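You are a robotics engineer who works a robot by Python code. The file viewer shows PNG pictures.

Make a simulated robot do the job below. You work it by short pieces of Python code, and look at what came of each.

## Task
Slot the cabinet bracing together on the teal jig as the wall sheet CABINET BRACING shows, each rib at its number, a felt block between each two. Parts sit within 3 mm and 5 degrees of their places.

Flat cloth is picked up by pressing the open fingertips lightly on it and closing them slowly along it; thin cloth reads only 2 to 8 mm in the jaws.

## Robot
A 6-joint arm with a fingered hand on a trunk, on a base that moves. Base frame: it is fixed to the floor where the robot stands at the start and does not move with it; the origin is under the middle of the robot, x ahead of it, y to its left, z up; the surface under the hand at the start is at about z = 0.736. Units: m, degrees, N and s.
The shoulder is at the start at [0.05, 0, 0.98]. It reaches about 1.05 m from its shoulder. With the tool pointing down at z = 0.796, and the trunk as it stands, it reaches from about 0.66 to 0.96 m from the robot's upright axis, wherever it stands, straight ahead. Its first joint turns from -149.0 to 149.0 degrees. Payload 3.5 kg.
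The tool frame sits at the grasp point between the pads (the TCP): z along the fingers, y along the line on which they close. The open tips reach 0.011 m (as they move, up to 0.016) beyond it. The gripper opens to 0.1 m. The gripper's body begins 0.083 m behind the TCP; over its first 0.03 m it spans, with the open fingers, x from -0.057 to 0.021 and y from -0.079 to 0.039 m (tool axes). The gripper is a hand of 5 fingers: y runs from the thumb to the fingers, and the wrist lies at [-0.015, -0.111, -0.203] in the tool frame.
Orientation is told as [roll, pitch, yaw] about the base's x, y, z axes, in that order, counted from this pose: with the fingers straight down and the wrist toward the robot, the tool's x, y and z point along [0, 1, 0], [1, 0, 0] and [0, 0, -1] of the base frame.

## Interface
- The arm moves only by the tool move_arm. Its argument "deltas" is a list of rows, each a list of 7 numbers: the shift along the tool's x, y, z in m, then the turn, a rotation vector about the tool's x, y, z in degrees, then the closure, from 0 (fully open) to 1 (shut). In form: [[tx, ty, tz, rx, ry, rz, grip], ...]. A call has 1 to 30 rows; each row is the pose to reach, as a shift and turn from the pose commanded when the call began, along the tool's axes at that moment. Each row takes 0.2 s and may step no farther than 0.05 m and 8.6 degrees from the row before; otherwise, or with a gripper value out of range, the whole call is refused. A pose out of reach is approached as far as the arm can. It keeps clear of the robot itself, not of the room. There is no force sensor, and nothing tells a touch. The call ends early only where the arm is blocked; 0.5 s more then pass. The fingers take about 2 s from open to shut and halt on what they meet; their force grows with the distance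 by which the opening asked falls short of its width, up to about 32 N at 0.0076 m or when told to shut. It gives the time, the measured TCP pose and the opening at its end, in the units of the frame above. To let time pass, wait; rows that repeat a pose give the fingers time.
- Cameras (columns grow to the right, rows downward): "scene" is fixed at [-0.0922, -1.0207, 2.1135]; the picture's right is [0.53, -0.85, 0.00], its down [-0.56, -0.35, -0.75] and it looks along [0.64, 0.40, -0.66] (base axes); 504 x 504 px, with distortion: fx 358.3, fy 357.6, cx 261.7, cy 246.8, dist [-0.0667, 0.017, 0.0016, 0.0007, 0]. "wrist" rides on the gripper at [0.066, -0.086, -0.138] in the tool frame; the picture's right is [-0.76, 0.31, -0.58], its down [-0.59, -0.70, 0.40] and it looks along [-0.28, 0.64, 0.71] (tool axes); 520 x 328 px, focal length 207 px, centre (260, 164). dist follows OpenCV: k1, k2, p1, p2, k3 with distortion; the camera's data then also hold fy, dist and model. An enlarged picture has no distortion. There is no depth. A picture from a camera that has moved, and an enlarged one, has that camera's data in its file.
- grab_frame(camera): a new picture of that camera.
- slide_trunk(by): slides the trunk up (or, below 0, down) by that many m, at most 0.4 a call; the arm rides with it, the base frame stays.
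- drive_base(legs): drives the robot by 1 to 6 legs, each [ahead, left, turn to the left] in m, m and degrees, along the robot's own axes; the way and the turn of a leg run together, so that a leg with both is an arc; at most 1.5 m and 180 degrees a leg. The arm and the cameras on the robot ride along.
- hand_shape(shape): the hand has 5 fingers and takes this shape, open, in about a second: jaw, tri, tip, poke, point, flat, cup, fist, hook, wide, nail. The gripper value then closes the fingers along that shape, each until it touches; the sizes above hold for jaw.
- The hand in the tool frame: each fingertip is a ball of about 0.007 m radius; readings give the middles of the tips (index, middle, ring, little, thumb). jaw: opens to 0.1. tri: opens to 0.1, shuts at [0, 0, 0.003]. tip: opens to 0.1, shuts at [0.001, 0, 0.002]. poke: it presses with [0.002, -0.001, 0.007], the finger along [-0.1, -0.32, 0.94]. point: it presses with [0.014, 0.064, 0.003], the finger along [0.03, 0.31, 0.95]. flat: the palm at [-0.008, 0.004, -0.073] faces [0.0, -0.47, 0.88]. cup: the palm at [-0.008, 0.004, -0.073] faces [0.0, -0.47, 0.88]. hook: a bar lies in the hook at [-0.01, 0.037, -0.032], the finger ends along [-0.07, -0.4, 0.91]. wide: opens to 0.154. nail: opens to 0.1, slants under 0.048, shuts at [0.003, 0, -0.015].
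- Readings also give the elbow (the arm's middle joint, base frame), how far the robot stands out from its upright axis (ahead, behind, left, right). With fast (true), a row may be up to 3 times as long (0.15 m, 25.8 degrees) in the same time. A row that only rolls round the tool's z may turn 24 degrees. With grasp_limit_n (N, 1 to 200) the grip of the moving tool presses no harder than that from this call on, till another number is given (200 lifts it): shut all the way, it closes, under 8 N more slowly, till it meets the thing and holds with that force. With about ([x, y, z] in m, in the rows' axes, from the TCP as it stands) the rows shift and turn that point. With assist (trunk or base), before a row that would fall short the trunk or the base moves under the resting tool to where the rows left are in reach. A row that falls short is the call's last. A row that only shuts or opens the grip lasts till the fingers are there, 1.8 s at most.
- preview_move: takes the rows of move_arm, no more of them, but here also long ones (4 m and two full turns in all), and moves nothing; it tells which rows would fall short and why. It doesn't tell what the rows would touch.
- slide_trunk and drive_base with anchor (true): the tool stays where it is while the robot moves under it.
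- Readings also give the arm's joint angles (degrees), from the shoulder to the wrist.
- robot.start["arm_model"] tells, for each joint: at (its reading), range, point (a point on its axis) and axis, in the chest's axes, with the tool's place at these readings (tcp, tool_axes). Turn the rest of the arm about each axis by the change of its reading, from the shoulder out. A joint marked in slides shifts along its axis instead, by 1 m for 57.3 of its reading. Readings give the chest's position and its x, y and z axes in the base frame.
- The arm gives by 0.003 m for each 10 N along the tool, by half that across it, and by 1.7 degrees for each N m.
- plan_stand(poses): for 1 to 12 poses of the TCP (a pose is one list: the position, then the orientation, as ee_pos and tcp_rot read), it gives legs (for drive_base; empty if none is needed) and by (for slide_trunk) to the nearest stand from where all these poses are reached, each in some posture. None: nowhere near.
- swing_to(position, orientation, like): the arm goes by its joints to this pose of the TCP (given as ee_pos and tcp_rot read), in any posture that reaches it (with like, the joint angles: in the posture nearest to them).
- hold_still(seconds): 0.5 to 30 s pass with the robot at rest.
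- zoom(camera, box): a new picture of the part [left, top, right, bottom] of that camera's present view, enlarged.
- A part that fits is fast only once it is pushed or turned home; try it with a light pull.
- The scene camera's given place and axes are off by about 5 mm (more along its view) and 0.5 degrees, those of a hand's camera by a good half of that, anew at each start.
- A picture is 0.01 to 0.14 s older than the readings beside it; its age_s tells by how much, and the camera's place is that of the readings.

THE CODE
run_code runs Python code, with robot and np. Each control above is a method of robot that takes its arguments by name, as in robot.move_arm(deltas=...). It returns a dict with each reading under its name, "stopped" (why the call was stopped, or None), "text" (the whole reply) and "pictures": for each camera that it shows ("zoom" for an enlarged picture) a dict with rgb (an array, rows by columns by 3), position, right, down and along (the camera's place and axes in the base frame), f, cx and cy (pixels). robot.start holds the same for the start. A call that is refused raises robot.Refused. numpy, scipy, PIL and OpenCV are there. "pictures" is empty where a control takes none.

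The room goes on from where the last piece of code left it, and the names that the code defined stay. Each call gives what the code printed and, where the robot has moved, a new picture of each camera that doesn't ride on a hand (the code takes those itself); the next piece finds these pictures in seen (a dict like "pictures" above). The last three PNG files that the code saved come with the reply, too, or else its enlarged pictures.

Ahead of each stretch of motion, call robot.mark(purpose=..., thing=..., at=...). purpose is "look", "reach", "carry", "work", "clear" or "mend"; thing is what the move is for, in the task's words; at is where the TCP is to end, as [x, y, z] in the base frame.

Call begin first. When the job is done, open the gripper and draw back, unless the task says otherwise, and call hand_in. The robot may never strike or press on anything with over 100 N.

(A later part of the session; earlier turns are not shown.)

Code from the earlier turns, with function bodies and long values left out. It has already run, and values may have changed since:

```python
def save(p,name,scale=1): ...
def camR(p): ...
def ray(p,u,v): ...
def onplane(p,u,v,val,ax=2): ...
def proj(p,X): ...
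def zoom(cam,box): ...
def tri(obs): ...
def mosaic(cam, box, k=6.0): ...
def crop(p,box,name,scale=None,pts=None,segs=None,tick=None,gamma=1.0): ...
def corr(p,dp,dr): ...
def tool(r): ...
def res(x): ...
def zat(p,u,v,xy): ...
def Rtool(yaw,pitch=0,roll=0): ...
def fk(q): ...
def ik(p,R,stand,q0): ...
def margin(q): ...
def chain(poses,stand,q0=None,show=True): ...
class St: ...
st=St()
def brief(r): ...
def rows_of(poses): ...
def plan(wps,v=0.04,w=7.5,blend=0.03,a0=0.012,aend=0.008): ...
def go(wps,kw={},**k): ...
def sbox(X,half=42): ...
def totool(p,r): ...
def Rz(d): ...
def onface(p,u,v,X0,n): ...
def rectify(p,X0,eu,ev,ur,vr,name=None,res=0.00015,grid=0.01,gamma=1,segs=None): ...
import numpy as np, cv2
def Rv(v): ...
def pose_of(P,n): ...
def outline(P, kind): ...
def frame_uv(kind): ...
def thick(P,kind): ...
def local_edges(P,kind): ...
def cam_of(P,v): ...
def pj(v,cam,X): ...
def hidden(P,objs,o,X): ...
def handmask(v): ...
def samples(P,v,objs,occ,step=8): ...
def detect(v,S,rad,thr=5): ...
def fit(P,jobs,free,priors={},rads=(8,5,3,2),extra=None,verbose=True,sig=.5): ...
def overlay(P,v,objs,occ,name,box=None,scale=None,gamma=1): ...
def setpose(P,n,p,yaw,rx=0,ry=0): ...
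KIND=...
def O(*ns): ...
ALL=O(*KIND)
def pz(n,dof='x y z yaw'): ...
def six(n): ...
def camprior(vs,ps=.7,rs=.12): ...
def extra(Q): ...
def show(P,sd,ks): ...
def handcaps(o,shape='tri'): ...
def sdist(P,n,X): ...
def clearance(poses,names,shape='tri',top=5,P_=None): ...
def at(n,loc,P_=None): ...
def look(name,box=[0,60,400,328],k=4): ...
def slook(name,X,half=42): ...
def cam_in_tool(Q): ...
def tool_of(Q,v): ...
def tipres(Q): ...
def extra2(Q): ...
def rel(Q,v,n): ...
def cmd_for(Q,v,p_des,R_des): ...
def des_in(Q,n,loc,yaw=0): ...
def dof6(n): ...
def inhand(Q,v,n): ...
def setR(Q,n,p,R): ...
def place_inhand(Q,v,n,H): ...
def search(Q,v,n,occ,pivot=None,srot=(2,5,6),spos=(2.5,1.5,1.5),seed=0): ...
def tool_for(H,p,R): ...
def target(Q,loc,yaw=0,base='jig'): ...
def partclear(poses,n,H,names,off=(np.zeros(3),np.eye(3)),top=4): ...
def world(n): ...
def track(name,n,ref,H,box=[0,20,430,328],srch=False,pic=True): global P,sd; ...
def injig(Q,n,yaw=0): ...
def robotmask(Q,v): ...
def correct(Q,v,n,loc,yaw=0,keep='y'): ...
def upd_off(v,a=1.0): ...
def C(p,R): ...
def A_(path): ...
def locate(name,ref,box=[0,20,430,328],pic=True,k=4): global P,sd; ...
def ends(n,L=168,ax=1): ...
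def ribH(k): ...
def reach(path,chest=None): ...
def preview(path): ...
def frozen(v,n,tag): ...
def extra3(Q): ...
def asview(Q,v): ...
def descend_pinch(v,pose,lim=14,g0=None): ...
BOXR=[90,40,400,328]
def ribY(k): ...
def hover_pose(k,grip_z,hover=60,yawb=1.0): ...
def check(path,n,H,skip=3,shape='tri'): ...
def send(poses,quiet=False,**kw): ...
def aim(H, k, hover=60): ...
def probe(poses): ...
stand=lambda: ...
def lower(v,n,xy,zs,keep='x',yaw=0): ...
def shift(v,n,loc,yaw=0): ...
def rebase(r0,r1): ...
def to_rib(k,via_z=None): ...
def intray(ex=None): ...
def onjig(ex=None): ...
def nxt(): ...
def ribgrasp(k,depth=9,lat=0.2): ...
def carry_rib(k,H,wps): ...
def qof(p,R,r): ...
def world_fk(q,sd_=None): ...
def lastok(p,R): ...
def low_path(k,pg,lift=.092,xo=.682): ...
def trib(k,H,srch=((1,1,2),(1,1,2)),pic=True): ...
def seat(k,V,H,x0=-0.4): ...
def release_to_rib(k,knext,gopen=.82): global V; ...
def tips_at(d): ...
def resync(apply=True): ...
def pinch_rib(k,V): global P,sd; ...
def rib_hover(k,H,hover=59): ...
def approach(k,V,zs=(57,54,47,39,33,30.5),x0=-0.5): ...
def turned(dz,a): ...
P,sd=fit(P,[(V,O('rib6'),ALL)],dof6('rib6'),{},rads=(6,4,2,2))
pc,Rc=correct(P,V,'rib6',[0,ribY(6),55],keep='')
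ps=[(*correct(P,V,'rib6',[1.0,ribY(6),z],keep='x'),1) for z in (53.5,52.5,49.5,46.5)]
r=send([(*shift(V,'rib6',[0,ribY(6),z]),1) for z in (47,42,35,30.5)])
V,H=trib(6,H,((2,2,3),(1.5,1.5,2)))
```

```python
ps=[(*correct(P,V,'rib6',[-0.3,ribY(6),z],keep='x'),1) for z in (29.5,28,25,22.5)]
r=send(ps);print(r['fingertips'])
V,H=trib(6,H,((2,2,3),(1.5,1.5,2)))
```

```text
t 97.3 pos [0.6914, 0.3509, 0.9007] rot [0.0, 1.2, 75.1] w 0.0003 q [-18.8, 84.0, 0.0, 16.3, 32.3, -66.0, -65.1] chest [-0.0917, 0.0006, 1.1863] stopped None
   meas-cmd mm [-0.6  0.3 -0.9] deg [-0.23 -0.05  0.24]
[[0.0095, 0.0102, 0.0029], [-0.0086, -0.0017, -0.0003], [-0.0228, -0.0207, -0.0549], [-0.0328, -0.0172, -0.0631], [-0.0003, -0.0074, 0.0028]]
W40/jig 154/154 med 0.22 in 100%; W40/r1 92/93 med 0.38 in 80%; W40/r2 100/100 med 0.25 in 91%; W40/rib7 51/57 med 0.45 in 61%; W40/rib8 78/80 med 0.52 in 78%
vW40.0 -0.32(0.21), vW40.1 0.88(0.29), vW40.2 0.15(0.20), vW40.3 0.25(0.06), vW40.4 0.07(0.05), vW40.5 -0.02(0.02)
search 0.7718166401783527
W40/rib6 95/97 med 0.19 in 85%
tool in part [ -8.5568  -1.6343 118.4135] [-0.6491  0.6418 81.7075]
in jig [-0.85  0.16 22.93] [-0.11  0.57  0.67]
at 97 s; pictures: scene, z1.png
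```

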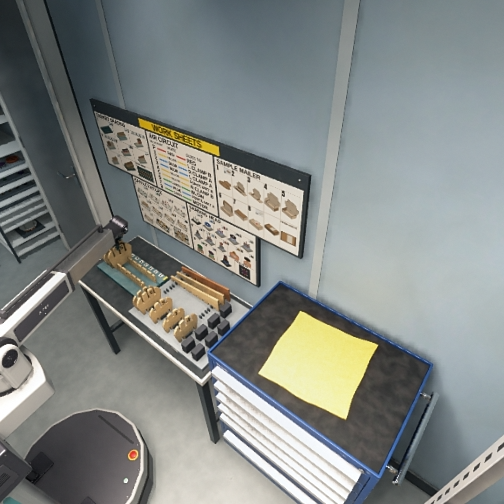

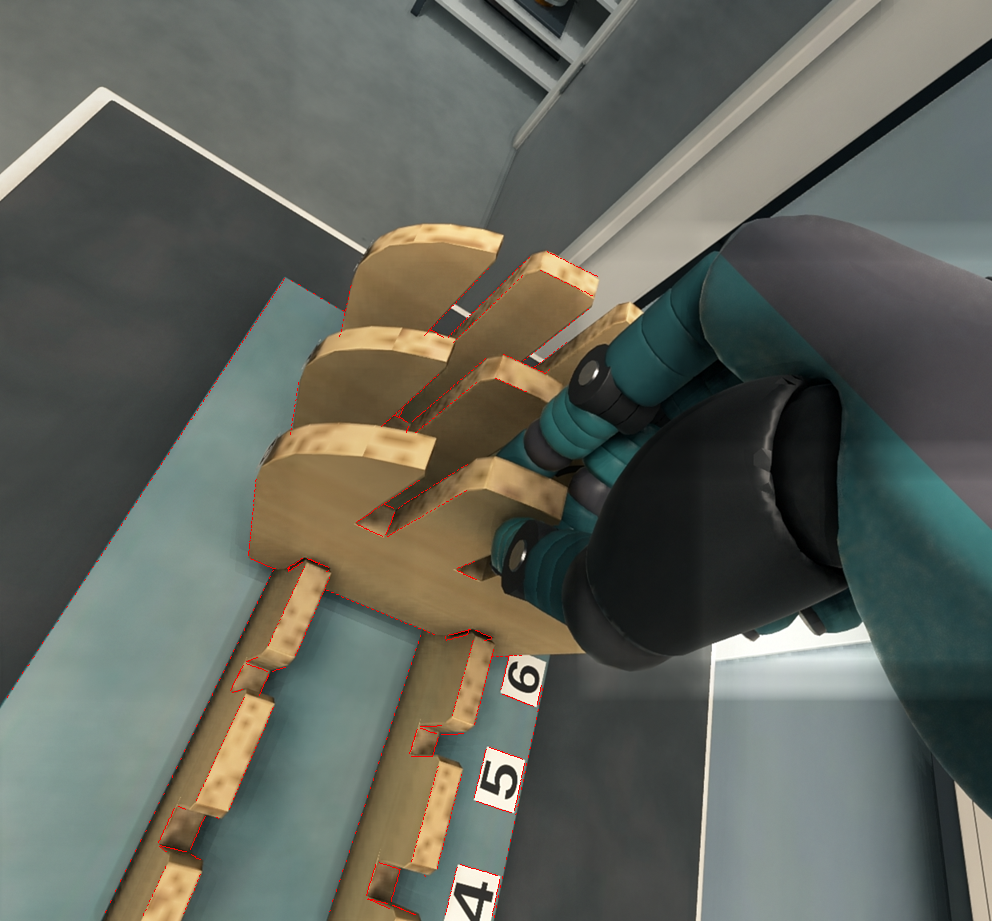

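```python
robot.mark(purpose='work',thing='rib 6',at=(st.p-[0,0,.024]).round(4).tolist())
r=send([(*shift(V,'rib6',[-.3,ribY(6),z]),1) for z in (20,16,11,6,2,-1.2)]);print(r['fingertips'])
V,H=trib(6,H,((2,2,3),(1.5,1.5,2)))
```

```text
t 98.8 pos [0.6921, 0.352, 0.8786] rot [0.0, 1.1, 75.1] w 0.0003 q [-18.7, 82.3, 0.0, 16.5, 32.8, -64.7, -66.2] chest [-0.0927, 0.0011, 1.1865] stopped None
   meas-cmd mm [-0.4  1.6  1.1] deg [-0.14 -0.07  0.24]
[[0.0095, 0.0102, 0.0029], [-0.0085, -0.0017, 0.0006], [-0.0228, -0.0207, -0.0549], [-0.0328, -0.0172, -0.0631], [-0.0003, -0.0074, 0.0028]]
W41/jig 149/149 med 0.29 in 100%; W41/r1 91/95 med 0.82 in 65%; W41/r2 103/103 med 0.32 in 93%; W41/rib7 54/69 med 1.08 in 44%; W41/rib8 70/74 med 0.54 in 80%
vW41.0 -3.40(0.20), vW41.1 0.27(0.25), vW41.2 -0.42(0.16), vW41.3 0.31(0.06), vW41.4 0.51(0.05), vW41.5 -0.16(0.02)
search 0.6856310389960877
W41/rib6 80/80 med 0.25 in 82%
tool in part [ -8.8544  -1.4978 117.8214] [-0.4066  1.0032 82.1585]
in jig [0.65 0.49 1.39] [ 0.54 -0.05  0.2 ]
at 99 s; pictures: scene, z1.png
```

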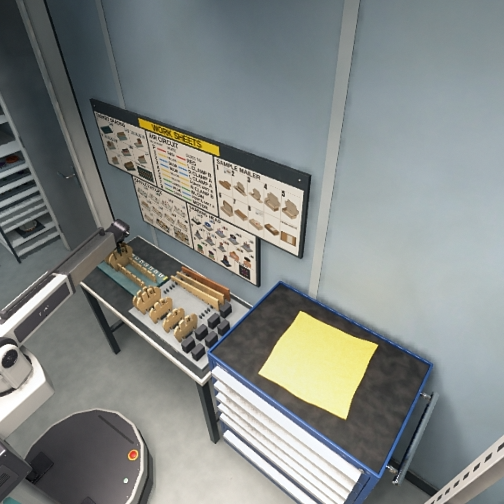

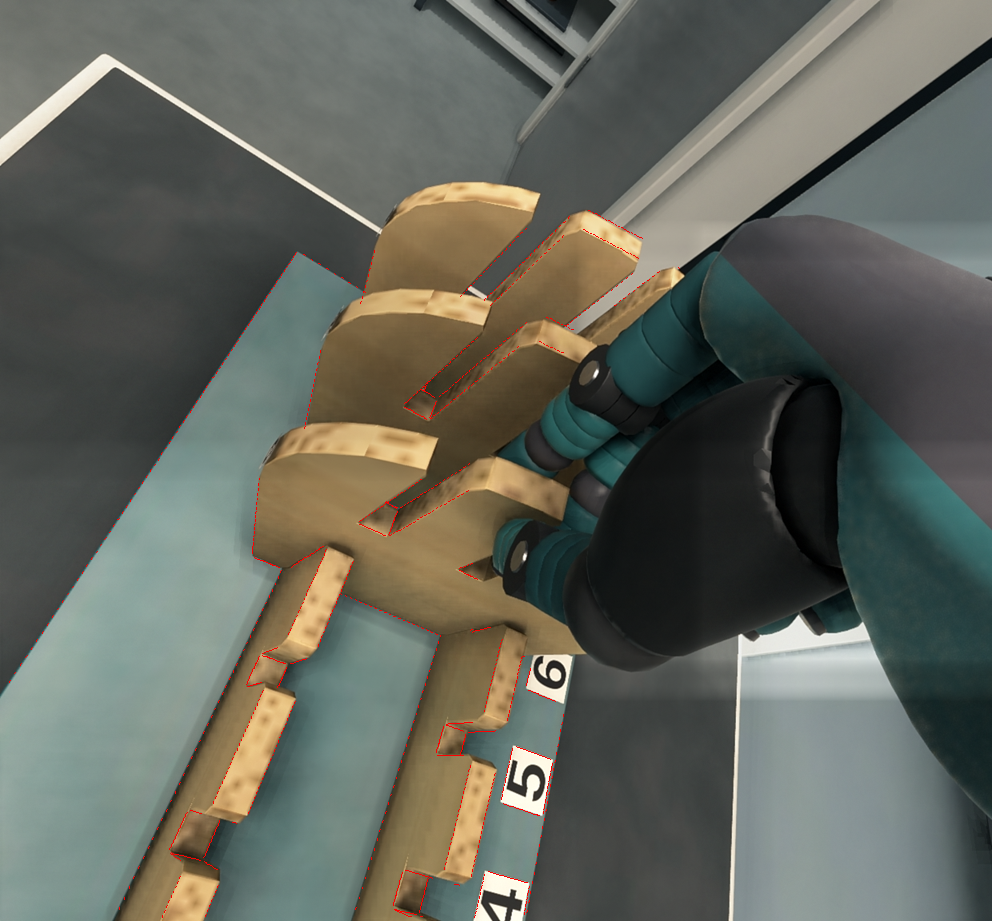

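```python
robot.mark(purpose='clear',thing='rib 6',at=(st.p+[0,0,.04]).round(4).tolist())
r=send([(st.p,st.R,.81)]);print(r['fingertips'])
V=locate(nxt(),['jig'],box=BOXR,pic=False)
for n in ('rib6','rib7','rib8'):
    P,sd=fit(P,[(V,O(n),ALL)],pz(n,'x z rx ry'),{k:(P[k],1) for k in pz(n,'x z rx ry')},rads=(6,4,2));print(n,*injig(P,n))
overlay(P,V,O(*onjig()),ALL,'z1.png',box=[200,150,1000,1000])
```

```text
t 100.5 pos [0.6945, 0.3503, 0.8771] rot [-0.1, 0.8, 75.2] w 0.0215 q [-18.6, 82.2, 0.0, 16.5, 33.1, -64.5, -66.5] chest [-0.0923, 0.0009, 1.1863] stopped None
   meas-cmd mm [ 2.  -0.1 -0.4] deg [ 0.13 -0.25  0.34]
[[0.0089, 0.0172, 0.0043], [-0.0097, 0.0242, 0.0049], [-0.0237, -0.0175, -0.0416], [-0.0336, -0.0158, -0.0498], [-0.0007, -0.0181, 0.0032]]
W42/jig 139/139 med 0.09 in 100%
vW42.0 -0.30(0.73), vW42.1 0.34(0.58), vW42.2 1.22(0.32), vW42.3 -0.02(0.12), vW42.4 -0.10(0.14), vW42.5 0.09(0.07)
W42/rib6 103/106 med 0.36 in 77%
rib6 [ 0.4418 63.4635  1.1234] [-0.0604 -0.0113  0.2026]
W42/rib7 40/71 med 0.69 in 62%
rib7 [  0.2128 105.1037   0.0695] [ 0.4001 -0.4734 -0.0017]
W42/rib8 70/76 med 0.34 in 77%
rib8 [  0.3023 147.0768   0.1042] [-0.2534  0.4055 -0.0009]
at 100 s; pictures: scene, z1.png
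```

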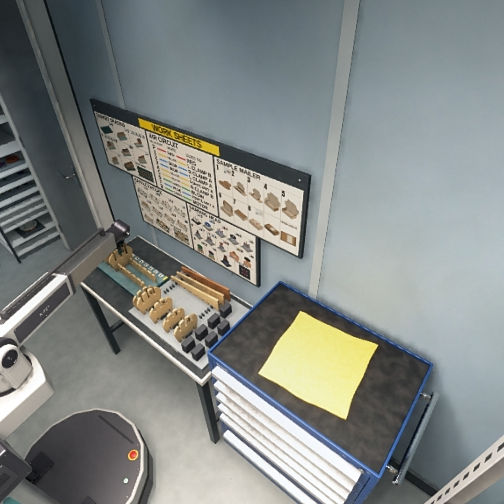

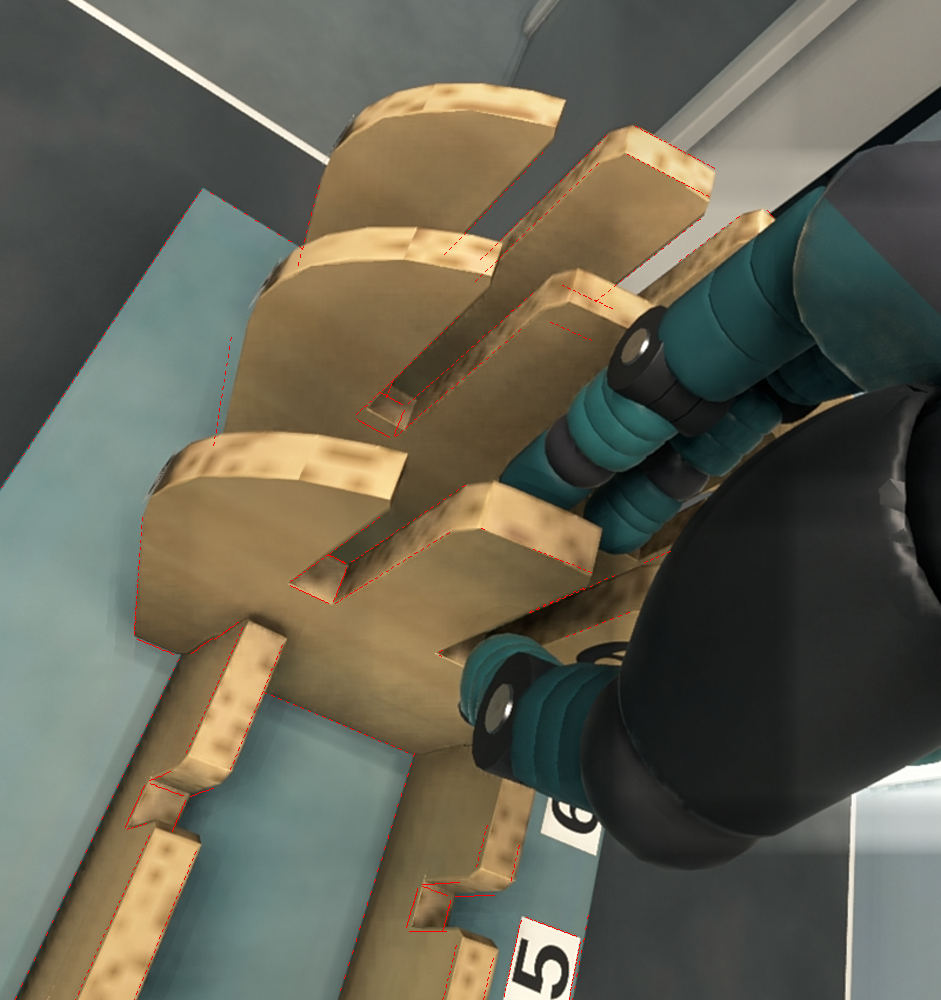

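```python
Rj=pose_of(P,'jig')[1]
for k in (6,7,8): setR(P,'rib%d'%k,*target(P,[0,ribY(k),0.3]))
def ribgrasp(k,depth=9,lat=0.2): return des_in(P,'rib%d'%k,[-18.0,lat,ribH(k)-2-depth],90)
g,Rg=C(*ribgrasp(5));p0=st.p.copy()
path=plan([(p0+Rj@[0,-.003,.006],None,None),(p0+Rj@[0,-.003,.05],None,None),(np.r_[g[0]+.004,g[1]+.04,.925],Rg,.79),(g+[0,0,.03],Rg,.79)],blend=.02,v=.045,a0=.006)
reach(path);clearance(A_(path[2:]),list(KIND))
robot.mark(purpose='reach',thing='rib 5',at=g.round(4).tolist())
send(path)
V=locate(nxt(),intray()+['jig'],box=BOXR);print(rel(P,V,'rib5'))
def scheck(names,X=None,dof='x z rx ry',name='z2.png',upd=True):
    global P
    S=slook('S'+nxt()[1:],at('jig',[0,0,60]) if X is None else X,42);robotmask(P,S);Q=P
    for n in names:
        Q,sd=fit(Q,[(S,O(n),ALL)],pz(n,dof),{k:(Q[k],1.5) for k in pz(n,dof)},rads=(5,3,2),verbose=False);pos,e=injig(Q,n);print(n,pos.round(1),e.round(1),'sd',[round(sd[k],1) for k in pz(n,dof)])
    overlay(Q,S,O(*onjig()),ALL,name)
    if upd: P=Q
    return S
S=scheck(['rib6','rib7','rib8'],at('jig',[0,60,60]),upd=False)
```

```text
boom 0.606..0.766 (0.480..0.811), wrist bend 65..85 (115)
clear mm: [('rib5', 'middle', 13.0), ('rib6', 'middle', 14.8), ('rib5', 'thumb', 14.8), ('rib5', 'index', 16.1), ('rib6', 'index', 16.5)]
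t 104.3 pos [0.5487, 0.0198, 0.9016] rot [0.3, 0.0, 83.7] w 0.0201 q [8.9, 82.4, 0.0, 7.3, 37.1, -85.7, -96.5] chest [-0.0925, 0.001, 1.1862] stopped None
   meas-cmd mm [-2.3  2.9  0. ] deg [ 0.03  0.3  -0.04]
W43/tA 36/36 med 0.19 in 100%; W43/tB 31/31 med 0.42 in 100%; W43/sp 43/43 med 0.39 in 98%; W43/rib2 55/59 med 0.23 in 95%; W43/rib3 41/41 med 0.24 in 98%; W43/rib5 95/99 med 0.33 in 86%; W43/jig 36/36 med 0.04 in 100%
vW43.0 0.27(0.23), vW43.1 -1.13(0.15), vW43.2 0.89(0.13), vW43.3 -0.08(0.03), vW43.4 0.12(0.04), vW43.5 0.03(0.03)
(array([-20.0609,   1.8332, 144.8276]), array([ 0.1579, -0.1959, 89.7454]))
rib6 [ 0.2 63.   0.8] [-0.2 -0.1  0. ] sd [np.float64(0.8), np.float64(1.0), np.float64(0.7), np.float64(0.5)]
rib7 [  0.7 105.1   1. ] [-1.5 -0.1  0. ] sd [np.float64(0.7), np.float64(1.3), np.float64(0.8), np.float64(0.5)]
rib8 [  0.8 147.1   0.5] [-0.1 -0.   0. ] sd [np.float64(0.5), np.float64(1.3), np.float64(0.7), np.float64(0.4)]
at 104 s; pictures: scene, z1.png, z2.png
```

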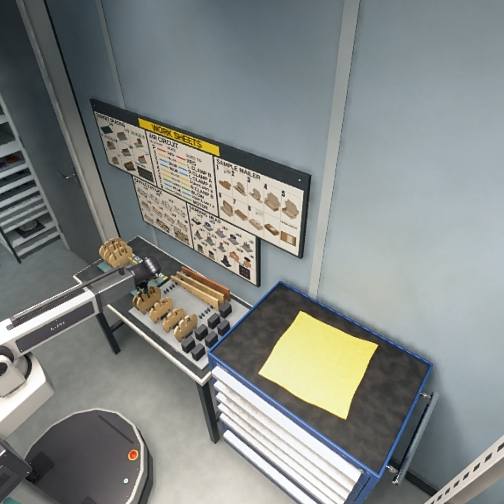

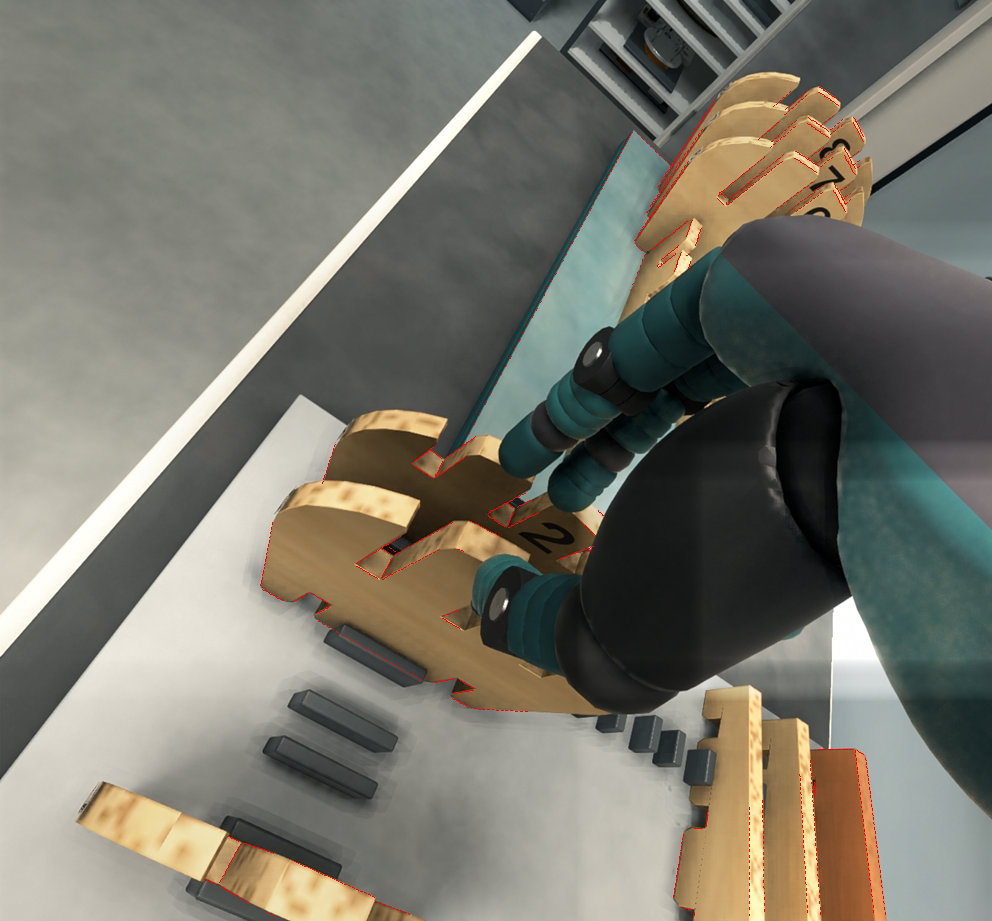

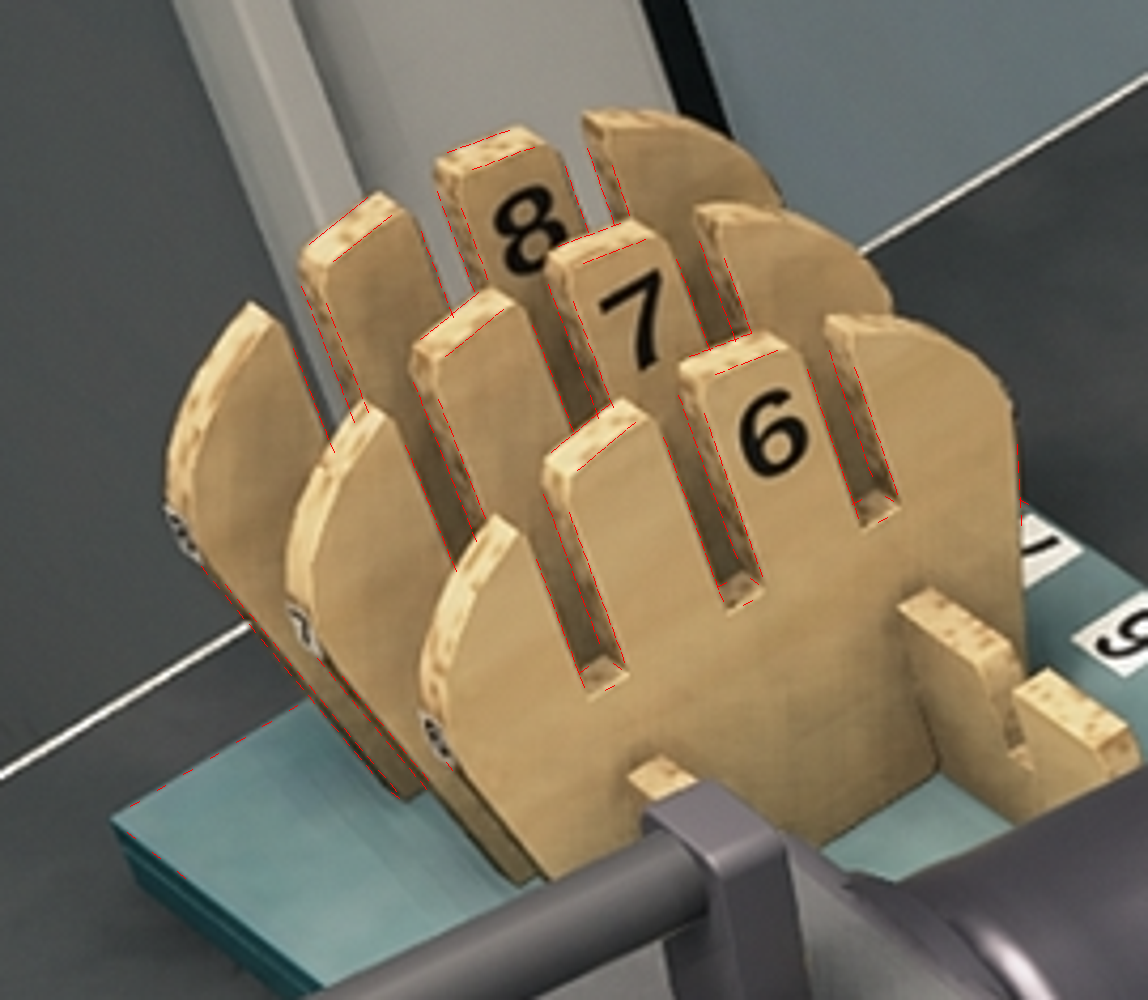

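```python
resync();V['cmd']=(st.p.copy(),st.R.copy())
def pinch_rib(k,V):
    global P,sd
    n='rib%d'%k
    pg,Rg=cmd_for(P,V,*ribgrasp(k))
    send(plan([(np.r_[pg[:2],st.p[2]-.010],Rg,None),(pg,Rg,None)],v=.015,a0=.008,aend=.005,blend=.005))
    V=locate(nxt(),intray()+['jig'],box=BOXR,pic=False);t,e=rel(P,V,n);print('before closing',t,e)
    if not -19.3<t[0]<-17.0 or abs(t[1])>2:
        R=pose_of(P,n)[1];pg=st.p+R@[(-18.1-t[0])/1000,(0.2-t[1])/1000,0];send([(pg,Rg,st.g)])
        V=locate(nxt(),intray()+['jig'],box=BOXR,pic=False);t,e=rel(P,V,n);print('before closing',t,e)
        assert -19.8<t[0]<-16.6
    r=send([(pg,Rg,1.0)]*3,grasp_limit_n=14); print(r['fingertips'])
    V=locate(nxt(),intray(n)+['jig'],box=BOXR,pic=False)
    P,sd=fit(P,[(V,O(n),ALL)],dof6(n),{n+'.z':(P[n+'.z'],.3)},rads=(10,6,4,2));t,e=rel(P,V,n);print('tool in part',t,e)
    overlay(P,V,O(n),ALL,'z2.png',box=[250,450,900,950],scale=1)
    assert -20.2<t[0]<-16.3 and abs(t[1])<2.5 and .003<st.r['gripper_width']<.011
    return V,inhand(P,V,n)
def trib(k,H,srch=((1,1,2),(1,1,2)),pic=True):
    n='rib%d'%k;V,H=track(nxt(),n,['jig','r1','r2'],H,box=BOXR,srch=srch,pic=pic);pos,e=injig(P,n);print('in jig',(pos-[0,ribY(k),0]).round(2),e.round(2));return V,H
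V,H=pinch_rib(5,V);pg=st.p.copy()
path=carry_rib(5,H,[pg+[0,0,.05],pg+[.06,0,.105],np.array([.665,.13,pg[2]+.10])])
r=send(path);print(r['fingertips'])
V,H=trib(5,H,((3,3,3),(1.5,1.5,2)))
```

```text
resync: dp [-0.8  0.4 -0.5] drot [ 0.04  0.04 -0.03] len [1.5 1.5 1. ]
t 105.6 pos [0.5533, 0.0137, 0.8701] rot [-0.1, 0.4, 84.0] w 0.0201 q [9.0, 79.4, 0.0, 7.8, 36.9, -83.4, -98.9] chest [-0.0925, 0.0009, 1.1862] stopped None
   meas-cmd mm [ 1.3 -1.7  0.5] deg [-0.23  0.04  0.03]
W45/tA 44/44 med 0.16 in 95%; W45/tB 44/44 med 0.48 in 98%; W45/sp 41/41 med 0.49 in 100%; W45/rib2 29/29 med 0.22 in 90%; W45/rib3 47/47 med 0.31 in 91%; W45/rib5 95/96 med 0.24 in 86%; W45/jig 35/35 med 0.06 in 100%
vW45.0 0.64(0.19), vW45.1 -0.34(0.12), vW45.2 2.04(0.12), vW45.3 -0.01(0.03), vW45.4 0.11(0.03), vW45.5 0.00(0.02)
before closing [-16.7043  -1.6703 111.9407] [-0.1638  0.2091 90.2422]
t 106.0 pos [0.5501, 0.0164, 0.87] rot [-0.1, 0.4, 84.0] w 0.0201 q [8.8, 79.4, 0.0, 7.7, 36.9, -83.3, -98.8] chest [-0.0926, 0.001, 1.1862] stopped None
   meas-cmd mm [-0.8 -1.   0.4] deg [-0.23  0.04  0.03]
W46/tA 46/46 med 0.18 in 96%; W46/tB 44/44 med 0.52 in 100%; W46/sp 40/40 med 0.47 in 100%; W46/rib2 24/24 med 0.29 in 92%; W46/rib3 41/41 med 0.19 in 78%; W46/rib5 95/96 med 0.23 in 78%; W46/jig 36/36 med 0.05 in 100%
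vW46.0 0.42(0.17), vW46.1 0.13(0.11), vW46.2 1.68(0.12), vW46.3 -0.06(0.03), vW46.4 0.04(0.03), vW46.5 -0.05(0.02)
before closing [-18.5673   0.3196 111.6956] [-0.215   0.2453 90.2434]
t 107.7 pos [0.5503, 0.0164, 0.8698] rot [-0.1, 0.4, 84.1] w 0.0045 q [8.9, 79.4, 0.0, 7.7, 36.9, -83.3, -98.9] chest [-0.0925, 0.001, 1.1862] stopped None
   meas-cmd mm [-0.6 -1.   0.2] deg [-0.23  0.04  0.13]
[[0.0084, 0.0101, 0.0023], [-0.0086, 0.0094, 0.0035], [-0.0231, -0.0181, -0.0448], [-0.0323, -0.0164, -0.0528], [-0.0003, -0.0102, 0.0029]]
W47/tA 47/47 med 0.19 in 96%; W47/tB 44/44 med 0.53 in 100%; W47/sp 40/40 med 0.43 in 100%; W47/rib2 30/30 med 0.18 in 97%; W47/rib3 41/41 med 0.14 in 78%; W47/jig 36/36 med 0.05 in 100%
vW47.0 0.35(0.23), vW47.1 0.11(0.14), vW47.2 1.77(0.16), vW47.3 -0.07(0.03), vW47.4 0.05(0.04), vW47.5 -0.06(0.03)
W47/rib5 93/94 med 0.22 in 86%
tool in part [-18.5261   0.3938 111.53  ] [-0.2863  0.5768 92.1803]
16 rows
boom 0.610..0.748 (0.480..0.811), wrist bend 74..90 (115)
part clear mm: [('rib2', 0.4), ('r2', 9.2), ('r1', 9.8), ('rib6', 29.4)]
clear mm: [('rib6', 'middle', 39.9), ('rib6', 'index', 43.0), ('rib6', 'thumb', 51.4), ('rib6', 'middle1', 68.0), ('rib2', 'middle', 68.7)]
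t 112.1 pos [0.6762, 0.3129, 0.9302] rot [-0.8, -1.1, 85.1] w 0.0077 q [-15.4, 85.8, 0.0, 15.3, 36.8, -73.7, -77.0] chest [-0.092, 0.0021, 1.1874] stopped None
   meas-cmd mm [0.4 0.7 0.1] deg [-0.06  0.06 -0.14]
[[0.0077, 0.0086, 0.0021], [-0.0141, 0.0062, 0.0036], [-0.0232, -0.0195, -0.0549], [-0.0318, -0.0171, -0.0628], [-0.0028, -0.0117, 0.003]]
W48/jig 143/144 med 0.22 in 100%; W48/r1 90/94 med 0.41 in 81%; W48/r2 112/115 med 0.24 in 96%
vW48.0 -2.92(0.31), vW48.1 0.45(0.38), vW48.2 0.50(0.26), vW48.3 0.27(0.07), vW48.4 0.35(0.06), vW48.5 -0.17(0.05)
search 0.9077286687048537
W48/rib5 93/95 med 0.14 in 91%
tool in part [-20.7119   1.9413 111.9277] [ 0.0158  2.3617 96.7914]
in jig [ 1.92  3.71 58.22] [ 4.03 -0.7  -4.35]
at 112 s; pictures: scene, z2.png, z1.png
```

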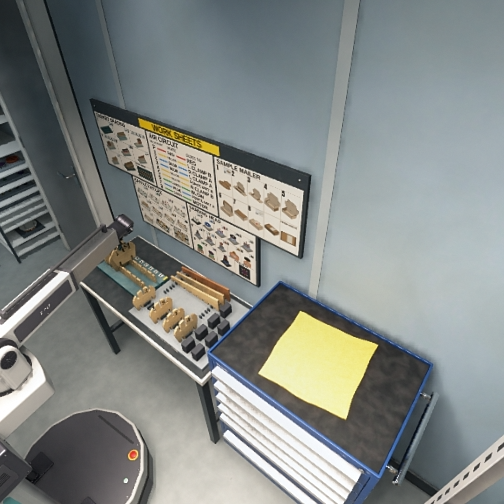

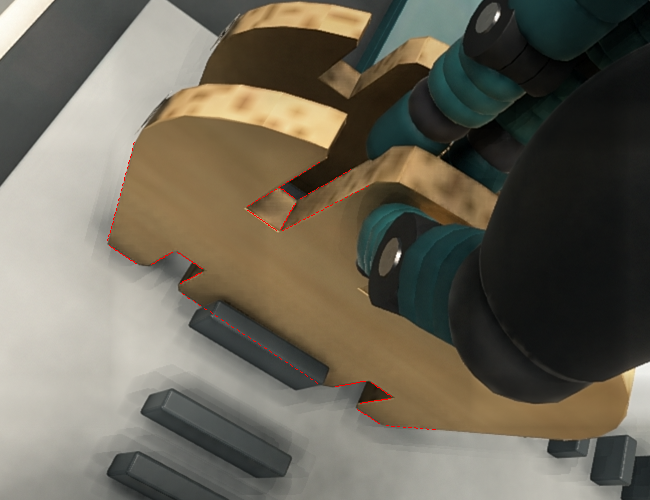

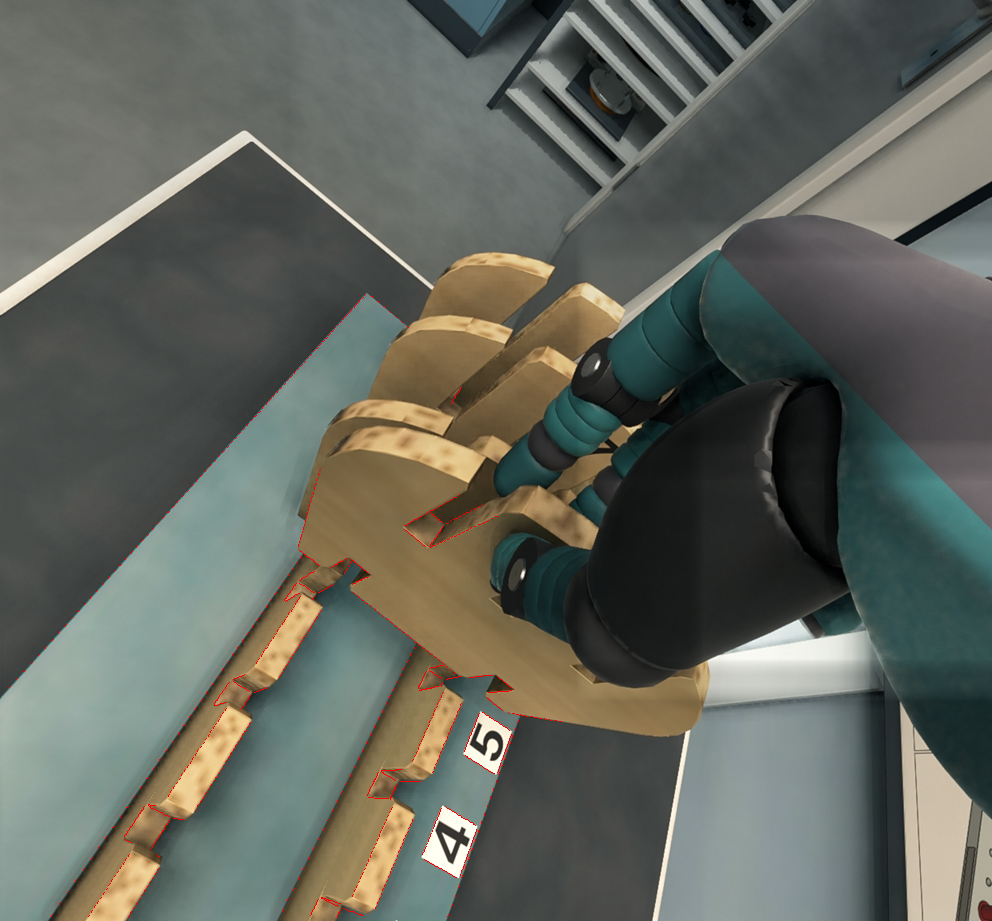

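```python
pc,Rc=correct(P,V,'rib5',[0.3,ribY(5),54],keep='')
r=go([(pc,Rc,None)],v=.006,w=2,a0=.004,aend=.003);print(r['fingertips'])
V,H=trib(5,H,((2,2,3),(1.5,1.5,2)))
S=slook('S49',at('rib2',[0,0,50]),42);robotmask(P,S)
u=pj(S,cam_of(P,S),at('rib2',[0,0,50])[None])[0];overlay(P,S,O(*intray()),ALL,'z2.png',box=[u[0]-130,u[1]-110,u[0]+130,u[1]+110],scale=3)
```

```text
t 113.2 pos [0.6759, 0.3157, 0.9257] rot [0.4, 2.8, 89.7] w 0.008 q [-16.3, 86.0, 0.0, 16.4, 33.7, -77.8, -78.2] chest [-0.0919, 0.0022, 1.1874] stopped None
   meas-cmd mm [-0.3  1.1 -0.5] deg [-0.05  0.08  0.11]
[[0.0077, 0.0086, 0.0021], [-0.0141, 0.0062, 0.0036], [-0.0232, -0.0195, -0.0549], [-0.0318, -0.0171, -0.0628], [-0.0028, -0.0117, 0.003]]
W49/jig 142/143 med 0.20 in 100%; W49/r1 85/88 med 0.32 in 86%; W49/r2 125/125 med 0.30 in 90%
vW49.0 -1.53(0.34), vW49.1 0.51(0.38), vW49.2 -0.27(0.26), vW49.3 0.21(0.07), vW49.4 0.36(0.07), vW49.5 -0.16(0.05)
search 0.9267169655311465
W49/rib5 94/94 med 0.17 in 90%
tool in part [-20.8756   1.9778 112.0906] [-0.2298  2.6964 96.2444]
in jig [ 0.35  0.89 52.77] [0.41 0.33 0.68]
at 113 s; pictures: scene, z1.png, z2.png
```

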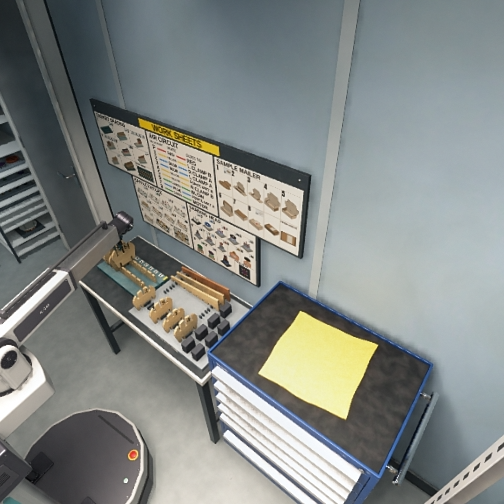

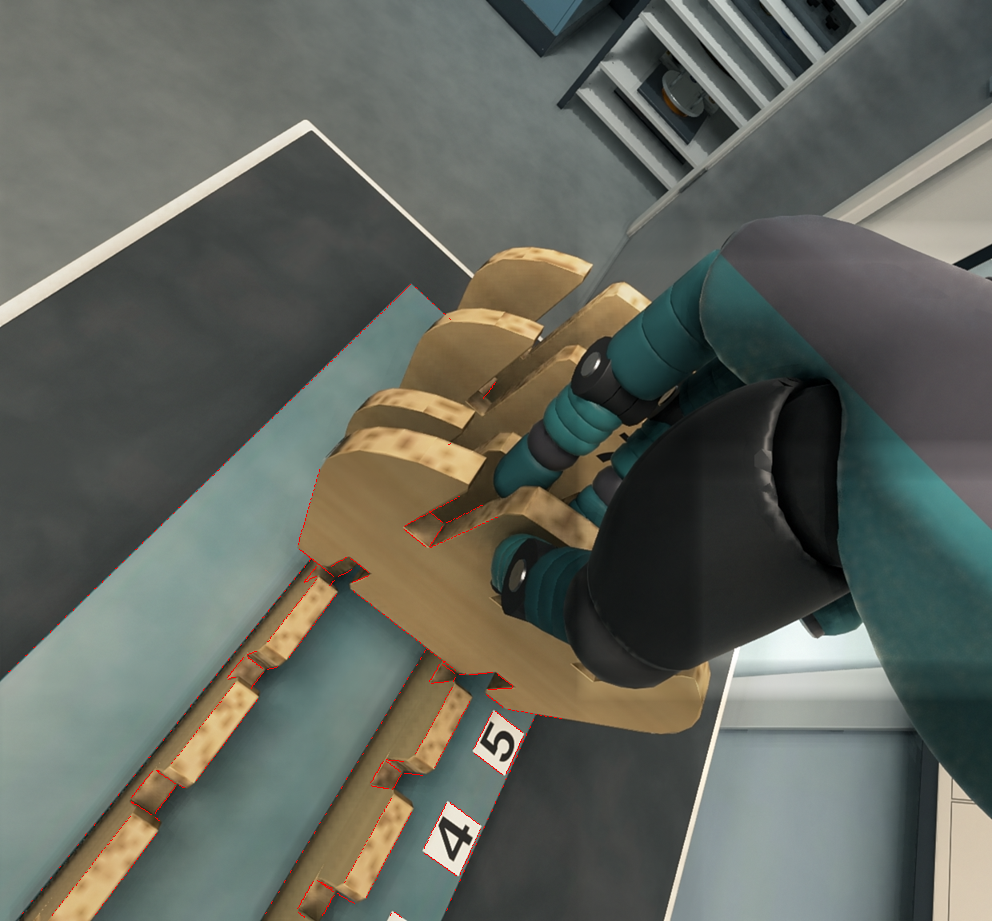

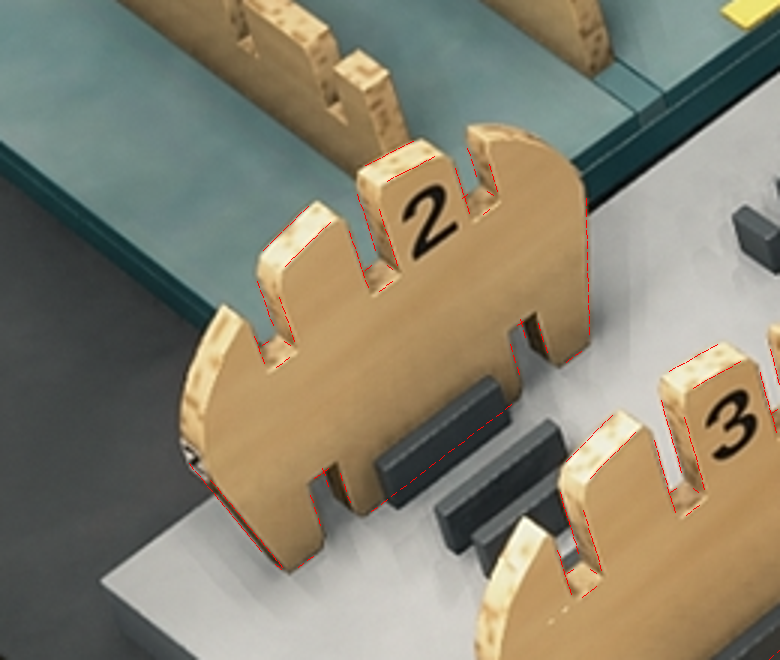

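```python
def trib(k,H,srch=((1,1,2),(1,1,2)),pic=True):
    global P,sd
    n='rib%d'%k;name=nxt();V=look(name,BOXR);place_inhand(P,V,n,H)
    fr=six('v'+name)+['r1.ry','r2.ry'];pr={q:(0,1.2 if i<3 else .15) for i,q in enumerate(six('v'+name))};pr.update({'r1.ry':(0,1.5),'r2.ry':(0,1.5)})
    P,sd=fit(P,[(V,O('jig','r1','r2'),ALL)],fr,pr,rads=(10,7,4,2),verbose=False);show(P,sd,fr)
    place_inhand(P,V,n,H);P,s=search(P,V,n,O(n),srot=srch[0],spos=srch[1])
    P,sd=fit(P,[(V,O(n),ALL)],dof6(n),{},rads=(6,4,2,2),verbose=False)
    pos,e=injig(P,n);print('score %.2f'%s,'tool in part',*[a.round(1) for a in rel(P,V,n)],'tips',np.array(st.r['fingertips'])[[0,1,4],:2].ravel()*1000);print('IN JIG',(pos-[0,ribY(k),0]).round(2),e.round(2),'rails x',round(railx(),2))
    if pic: overlay(P,V,O(n,'jig','r1','r2'),ALL,'z1.png',box=[150,350,950,1100],scale=1)
    assert s>.55
    return V,inhand(P,V,n)
def railx():
    p,R=pose_of(P,'jig');return np.mean([(R.T@(at(n,[0,0,32])-p))[0] for n in('r1','r2')])*1000
r=send([(*shift(V,'rib5',[0.2,ribY(5),z]),1) for z in (51,46,39,33,30.5)])
V,H=trib(5,H,((2,2,3),(1.5,1.5,2)))
```

```text
t 114.5 pos [0.676, 0.3137, 0.9045] rot [0.4, 2.7, 89.7] w 0.008 q [-16.1, 84.4, 0.0, 16.4, 33.9, -76.5, -79.3] chest [-0.0919, 0.0022, 1.1874] stopped None
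   meas-cmd mm [ 0.  -0.   0.5] deg [0.05 0.08 0.11]
vW50.0 -0.64(0.56), vW50.1 -0.27(0.40), vW50.2 0.97(0.22), vW50.3 0.07(0.08), vW50.4 0.02(0.09), vW50.5 0.13(0.07), r1.ry 0.50(0.14), r2.ry 0.27(0.13)
score 0.84 tool in part [-20.9   1.9 112.2] [-0.2  2.6 96.2] tips [  7.7   8.6 -14.1   6.2  -2.8 -11.7]
IN JIG [ 0.71 -1.98 31.46] [0.05 0.66 0.56] rails x 0.4
at 115 s; pictures: scene, z1.png
```

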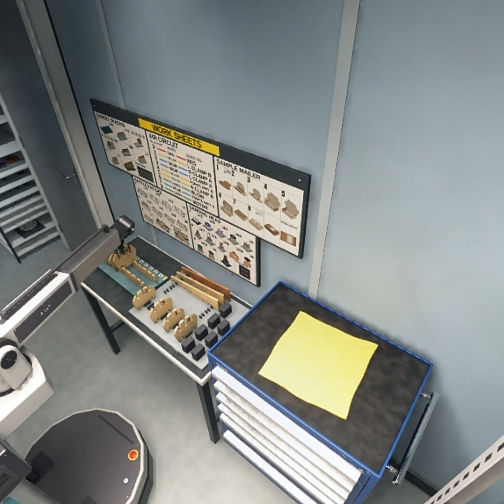

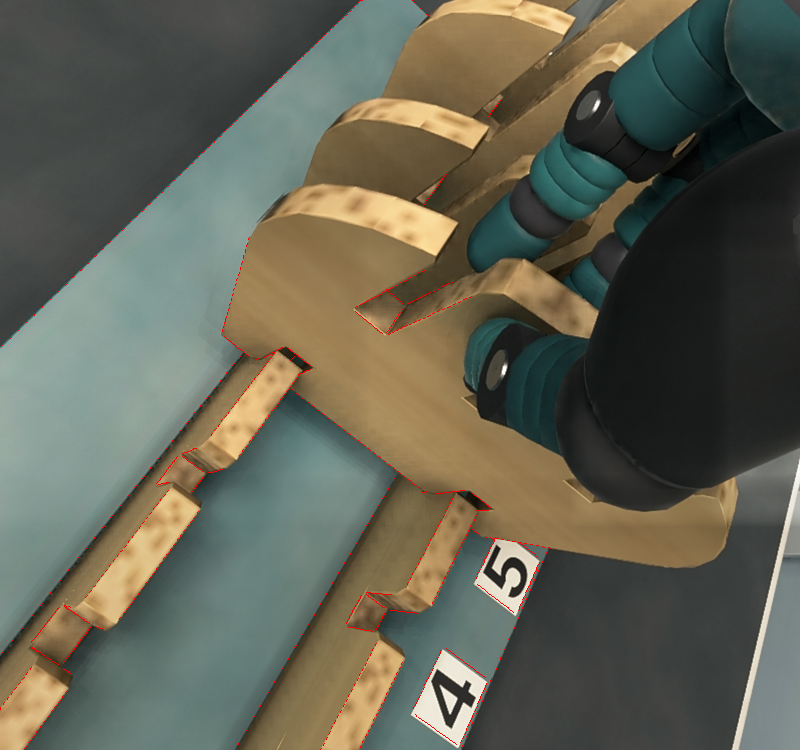

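```python
def err(k):
    pos,e=injig(P,'rib%d'%k);dy=pos[1]-ribY(k)+.15;return pos[0]-railx(),dy,abs(dy)+34*abs(np.sin(np.radians(e[2]))),pos[2]
def seat(k,V,H):
    n='rib%d'%k
    robot.mark(purpose='work',thing='rib %d'%k,at=(st.p-[0,0,err(k)[3]/1000]).round(4).tolist())
    for it in range(3):
        ex,ey,eyy,z=err(k)
        if abs(ex)<1.15 and eyy<1.25: break
        yaw=injig(P,n)[1][2];tgt=[railx()+.15*ex,ribY(k)-.15+.15*ey,max(z-1.5,28.3)]
        send([(*(correct(P,V,n,tgt,keep='xy') if abs(yaw)>.9 else shift(V,n,tgt)),1)],quiet=True);V,H=trib(k,H,pic=False)
    else: 
        ex,ey,eyy,z=err(k)
        if abs(ex)>1.5 or eyy>1.6: print('NOT ALIGNED');return V,H,False
    ex,ey,eyy,z=err(k);xy=[railx()+.4*ex,ribY(k)-.15+.4*ey]
    send([(*shift(V,n,xy+[zz]),1) for zz in (26.5,23.5,21,19)],quiet=True)
    V,H=trib(k,H,pic=False);pos,e=injig(P,n)
    if pos[2]>22.8:
        overlay(P,V,O(n,*onjig(n)),ALL,'z1.png');print('NOT MESHED');return V,H,False
    send([(*shift(V,n,[pos[0],pos[1],zz]),1) for zz in (14,8,2.5,-1.0)])
    V,H=trib(k,H);return V,H,injig(P,n)[0][2]<2.0
V,H,ok=seat(5,V,H);print(ok)
```

```text
vW51.0 -0.59(0.56), vW51.1 0.07(0.42), vW51.2 1.01(0.24), vW51.3 0.10(0.09), vW51.4 -0.02(0.09), vW51.5 0.05(0.07), r1.ry 0.58(0.14), r2.ry 0.31(0.13)
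score 0.81 tool in part [-20.8   2.  112. ] [ 0.1  2.6 96.2] tips [  7.7   8.6 -14.1   6.2  -3.  -10.9]
IN JIG [ 0.1  -0.21 29.91] [-0.14  0.4   0.57] rails x 0.43
vW52.0 0.14(0.53), vW52.1 0.63(0.39), vW52.2 0.78(0.22), vW52.3 0.06(0.08), vW52.4 0.01(0.09), vW52.5 -0.03(0.07), r1.ry 0.49(0.13), r2.ry 0.25(0.13)
score 0.82 tool in part [-20.9   1.9 112.2] [-0.3  2.8 96.2] tips [  7.7   8.6 -14.1   6.2  -3.  -10.9]
IN JIG [ 0.44  0.2  19.14] [0.12 0.72 0.49] rails x 0.39
t 117.2 pos [0.6755, 0.3147, 0.8719] rot [0.4, 2.7, 89.6] w 0.0079 q [-16.3, 82.1, 0.0, 16.7, 34.2, -74.5, -80.4] chest [-0.092, 0.0022, 1.1874] stopped None
   meas-cmd mm [-0.6 -0.6  0.5] deg [0.05 0.08 0.01]
vW53.0 0.49(0.45), vW53.1 -0.70(0.31), vW53.2 0.46(0.17), vW53.3 0.08(0.07), vW53.4 0.10(0.08), vW53.5 0.06(0.06), r1.ry 0.37(0.13), r2.ry 0.18(0.13)
score 0.66 tool in part [-20.7   1.5 113. ] [-0.2  2.2 96.3] tips [  7.7   8.6 -13.    7.2  -2.2 -11.5]
IN JIG [ 0.15  0.46 -0.46] [-0.35  0.45  0.48] rails x 0.34
True
at 117 s; pictures: scene, z1.png
```

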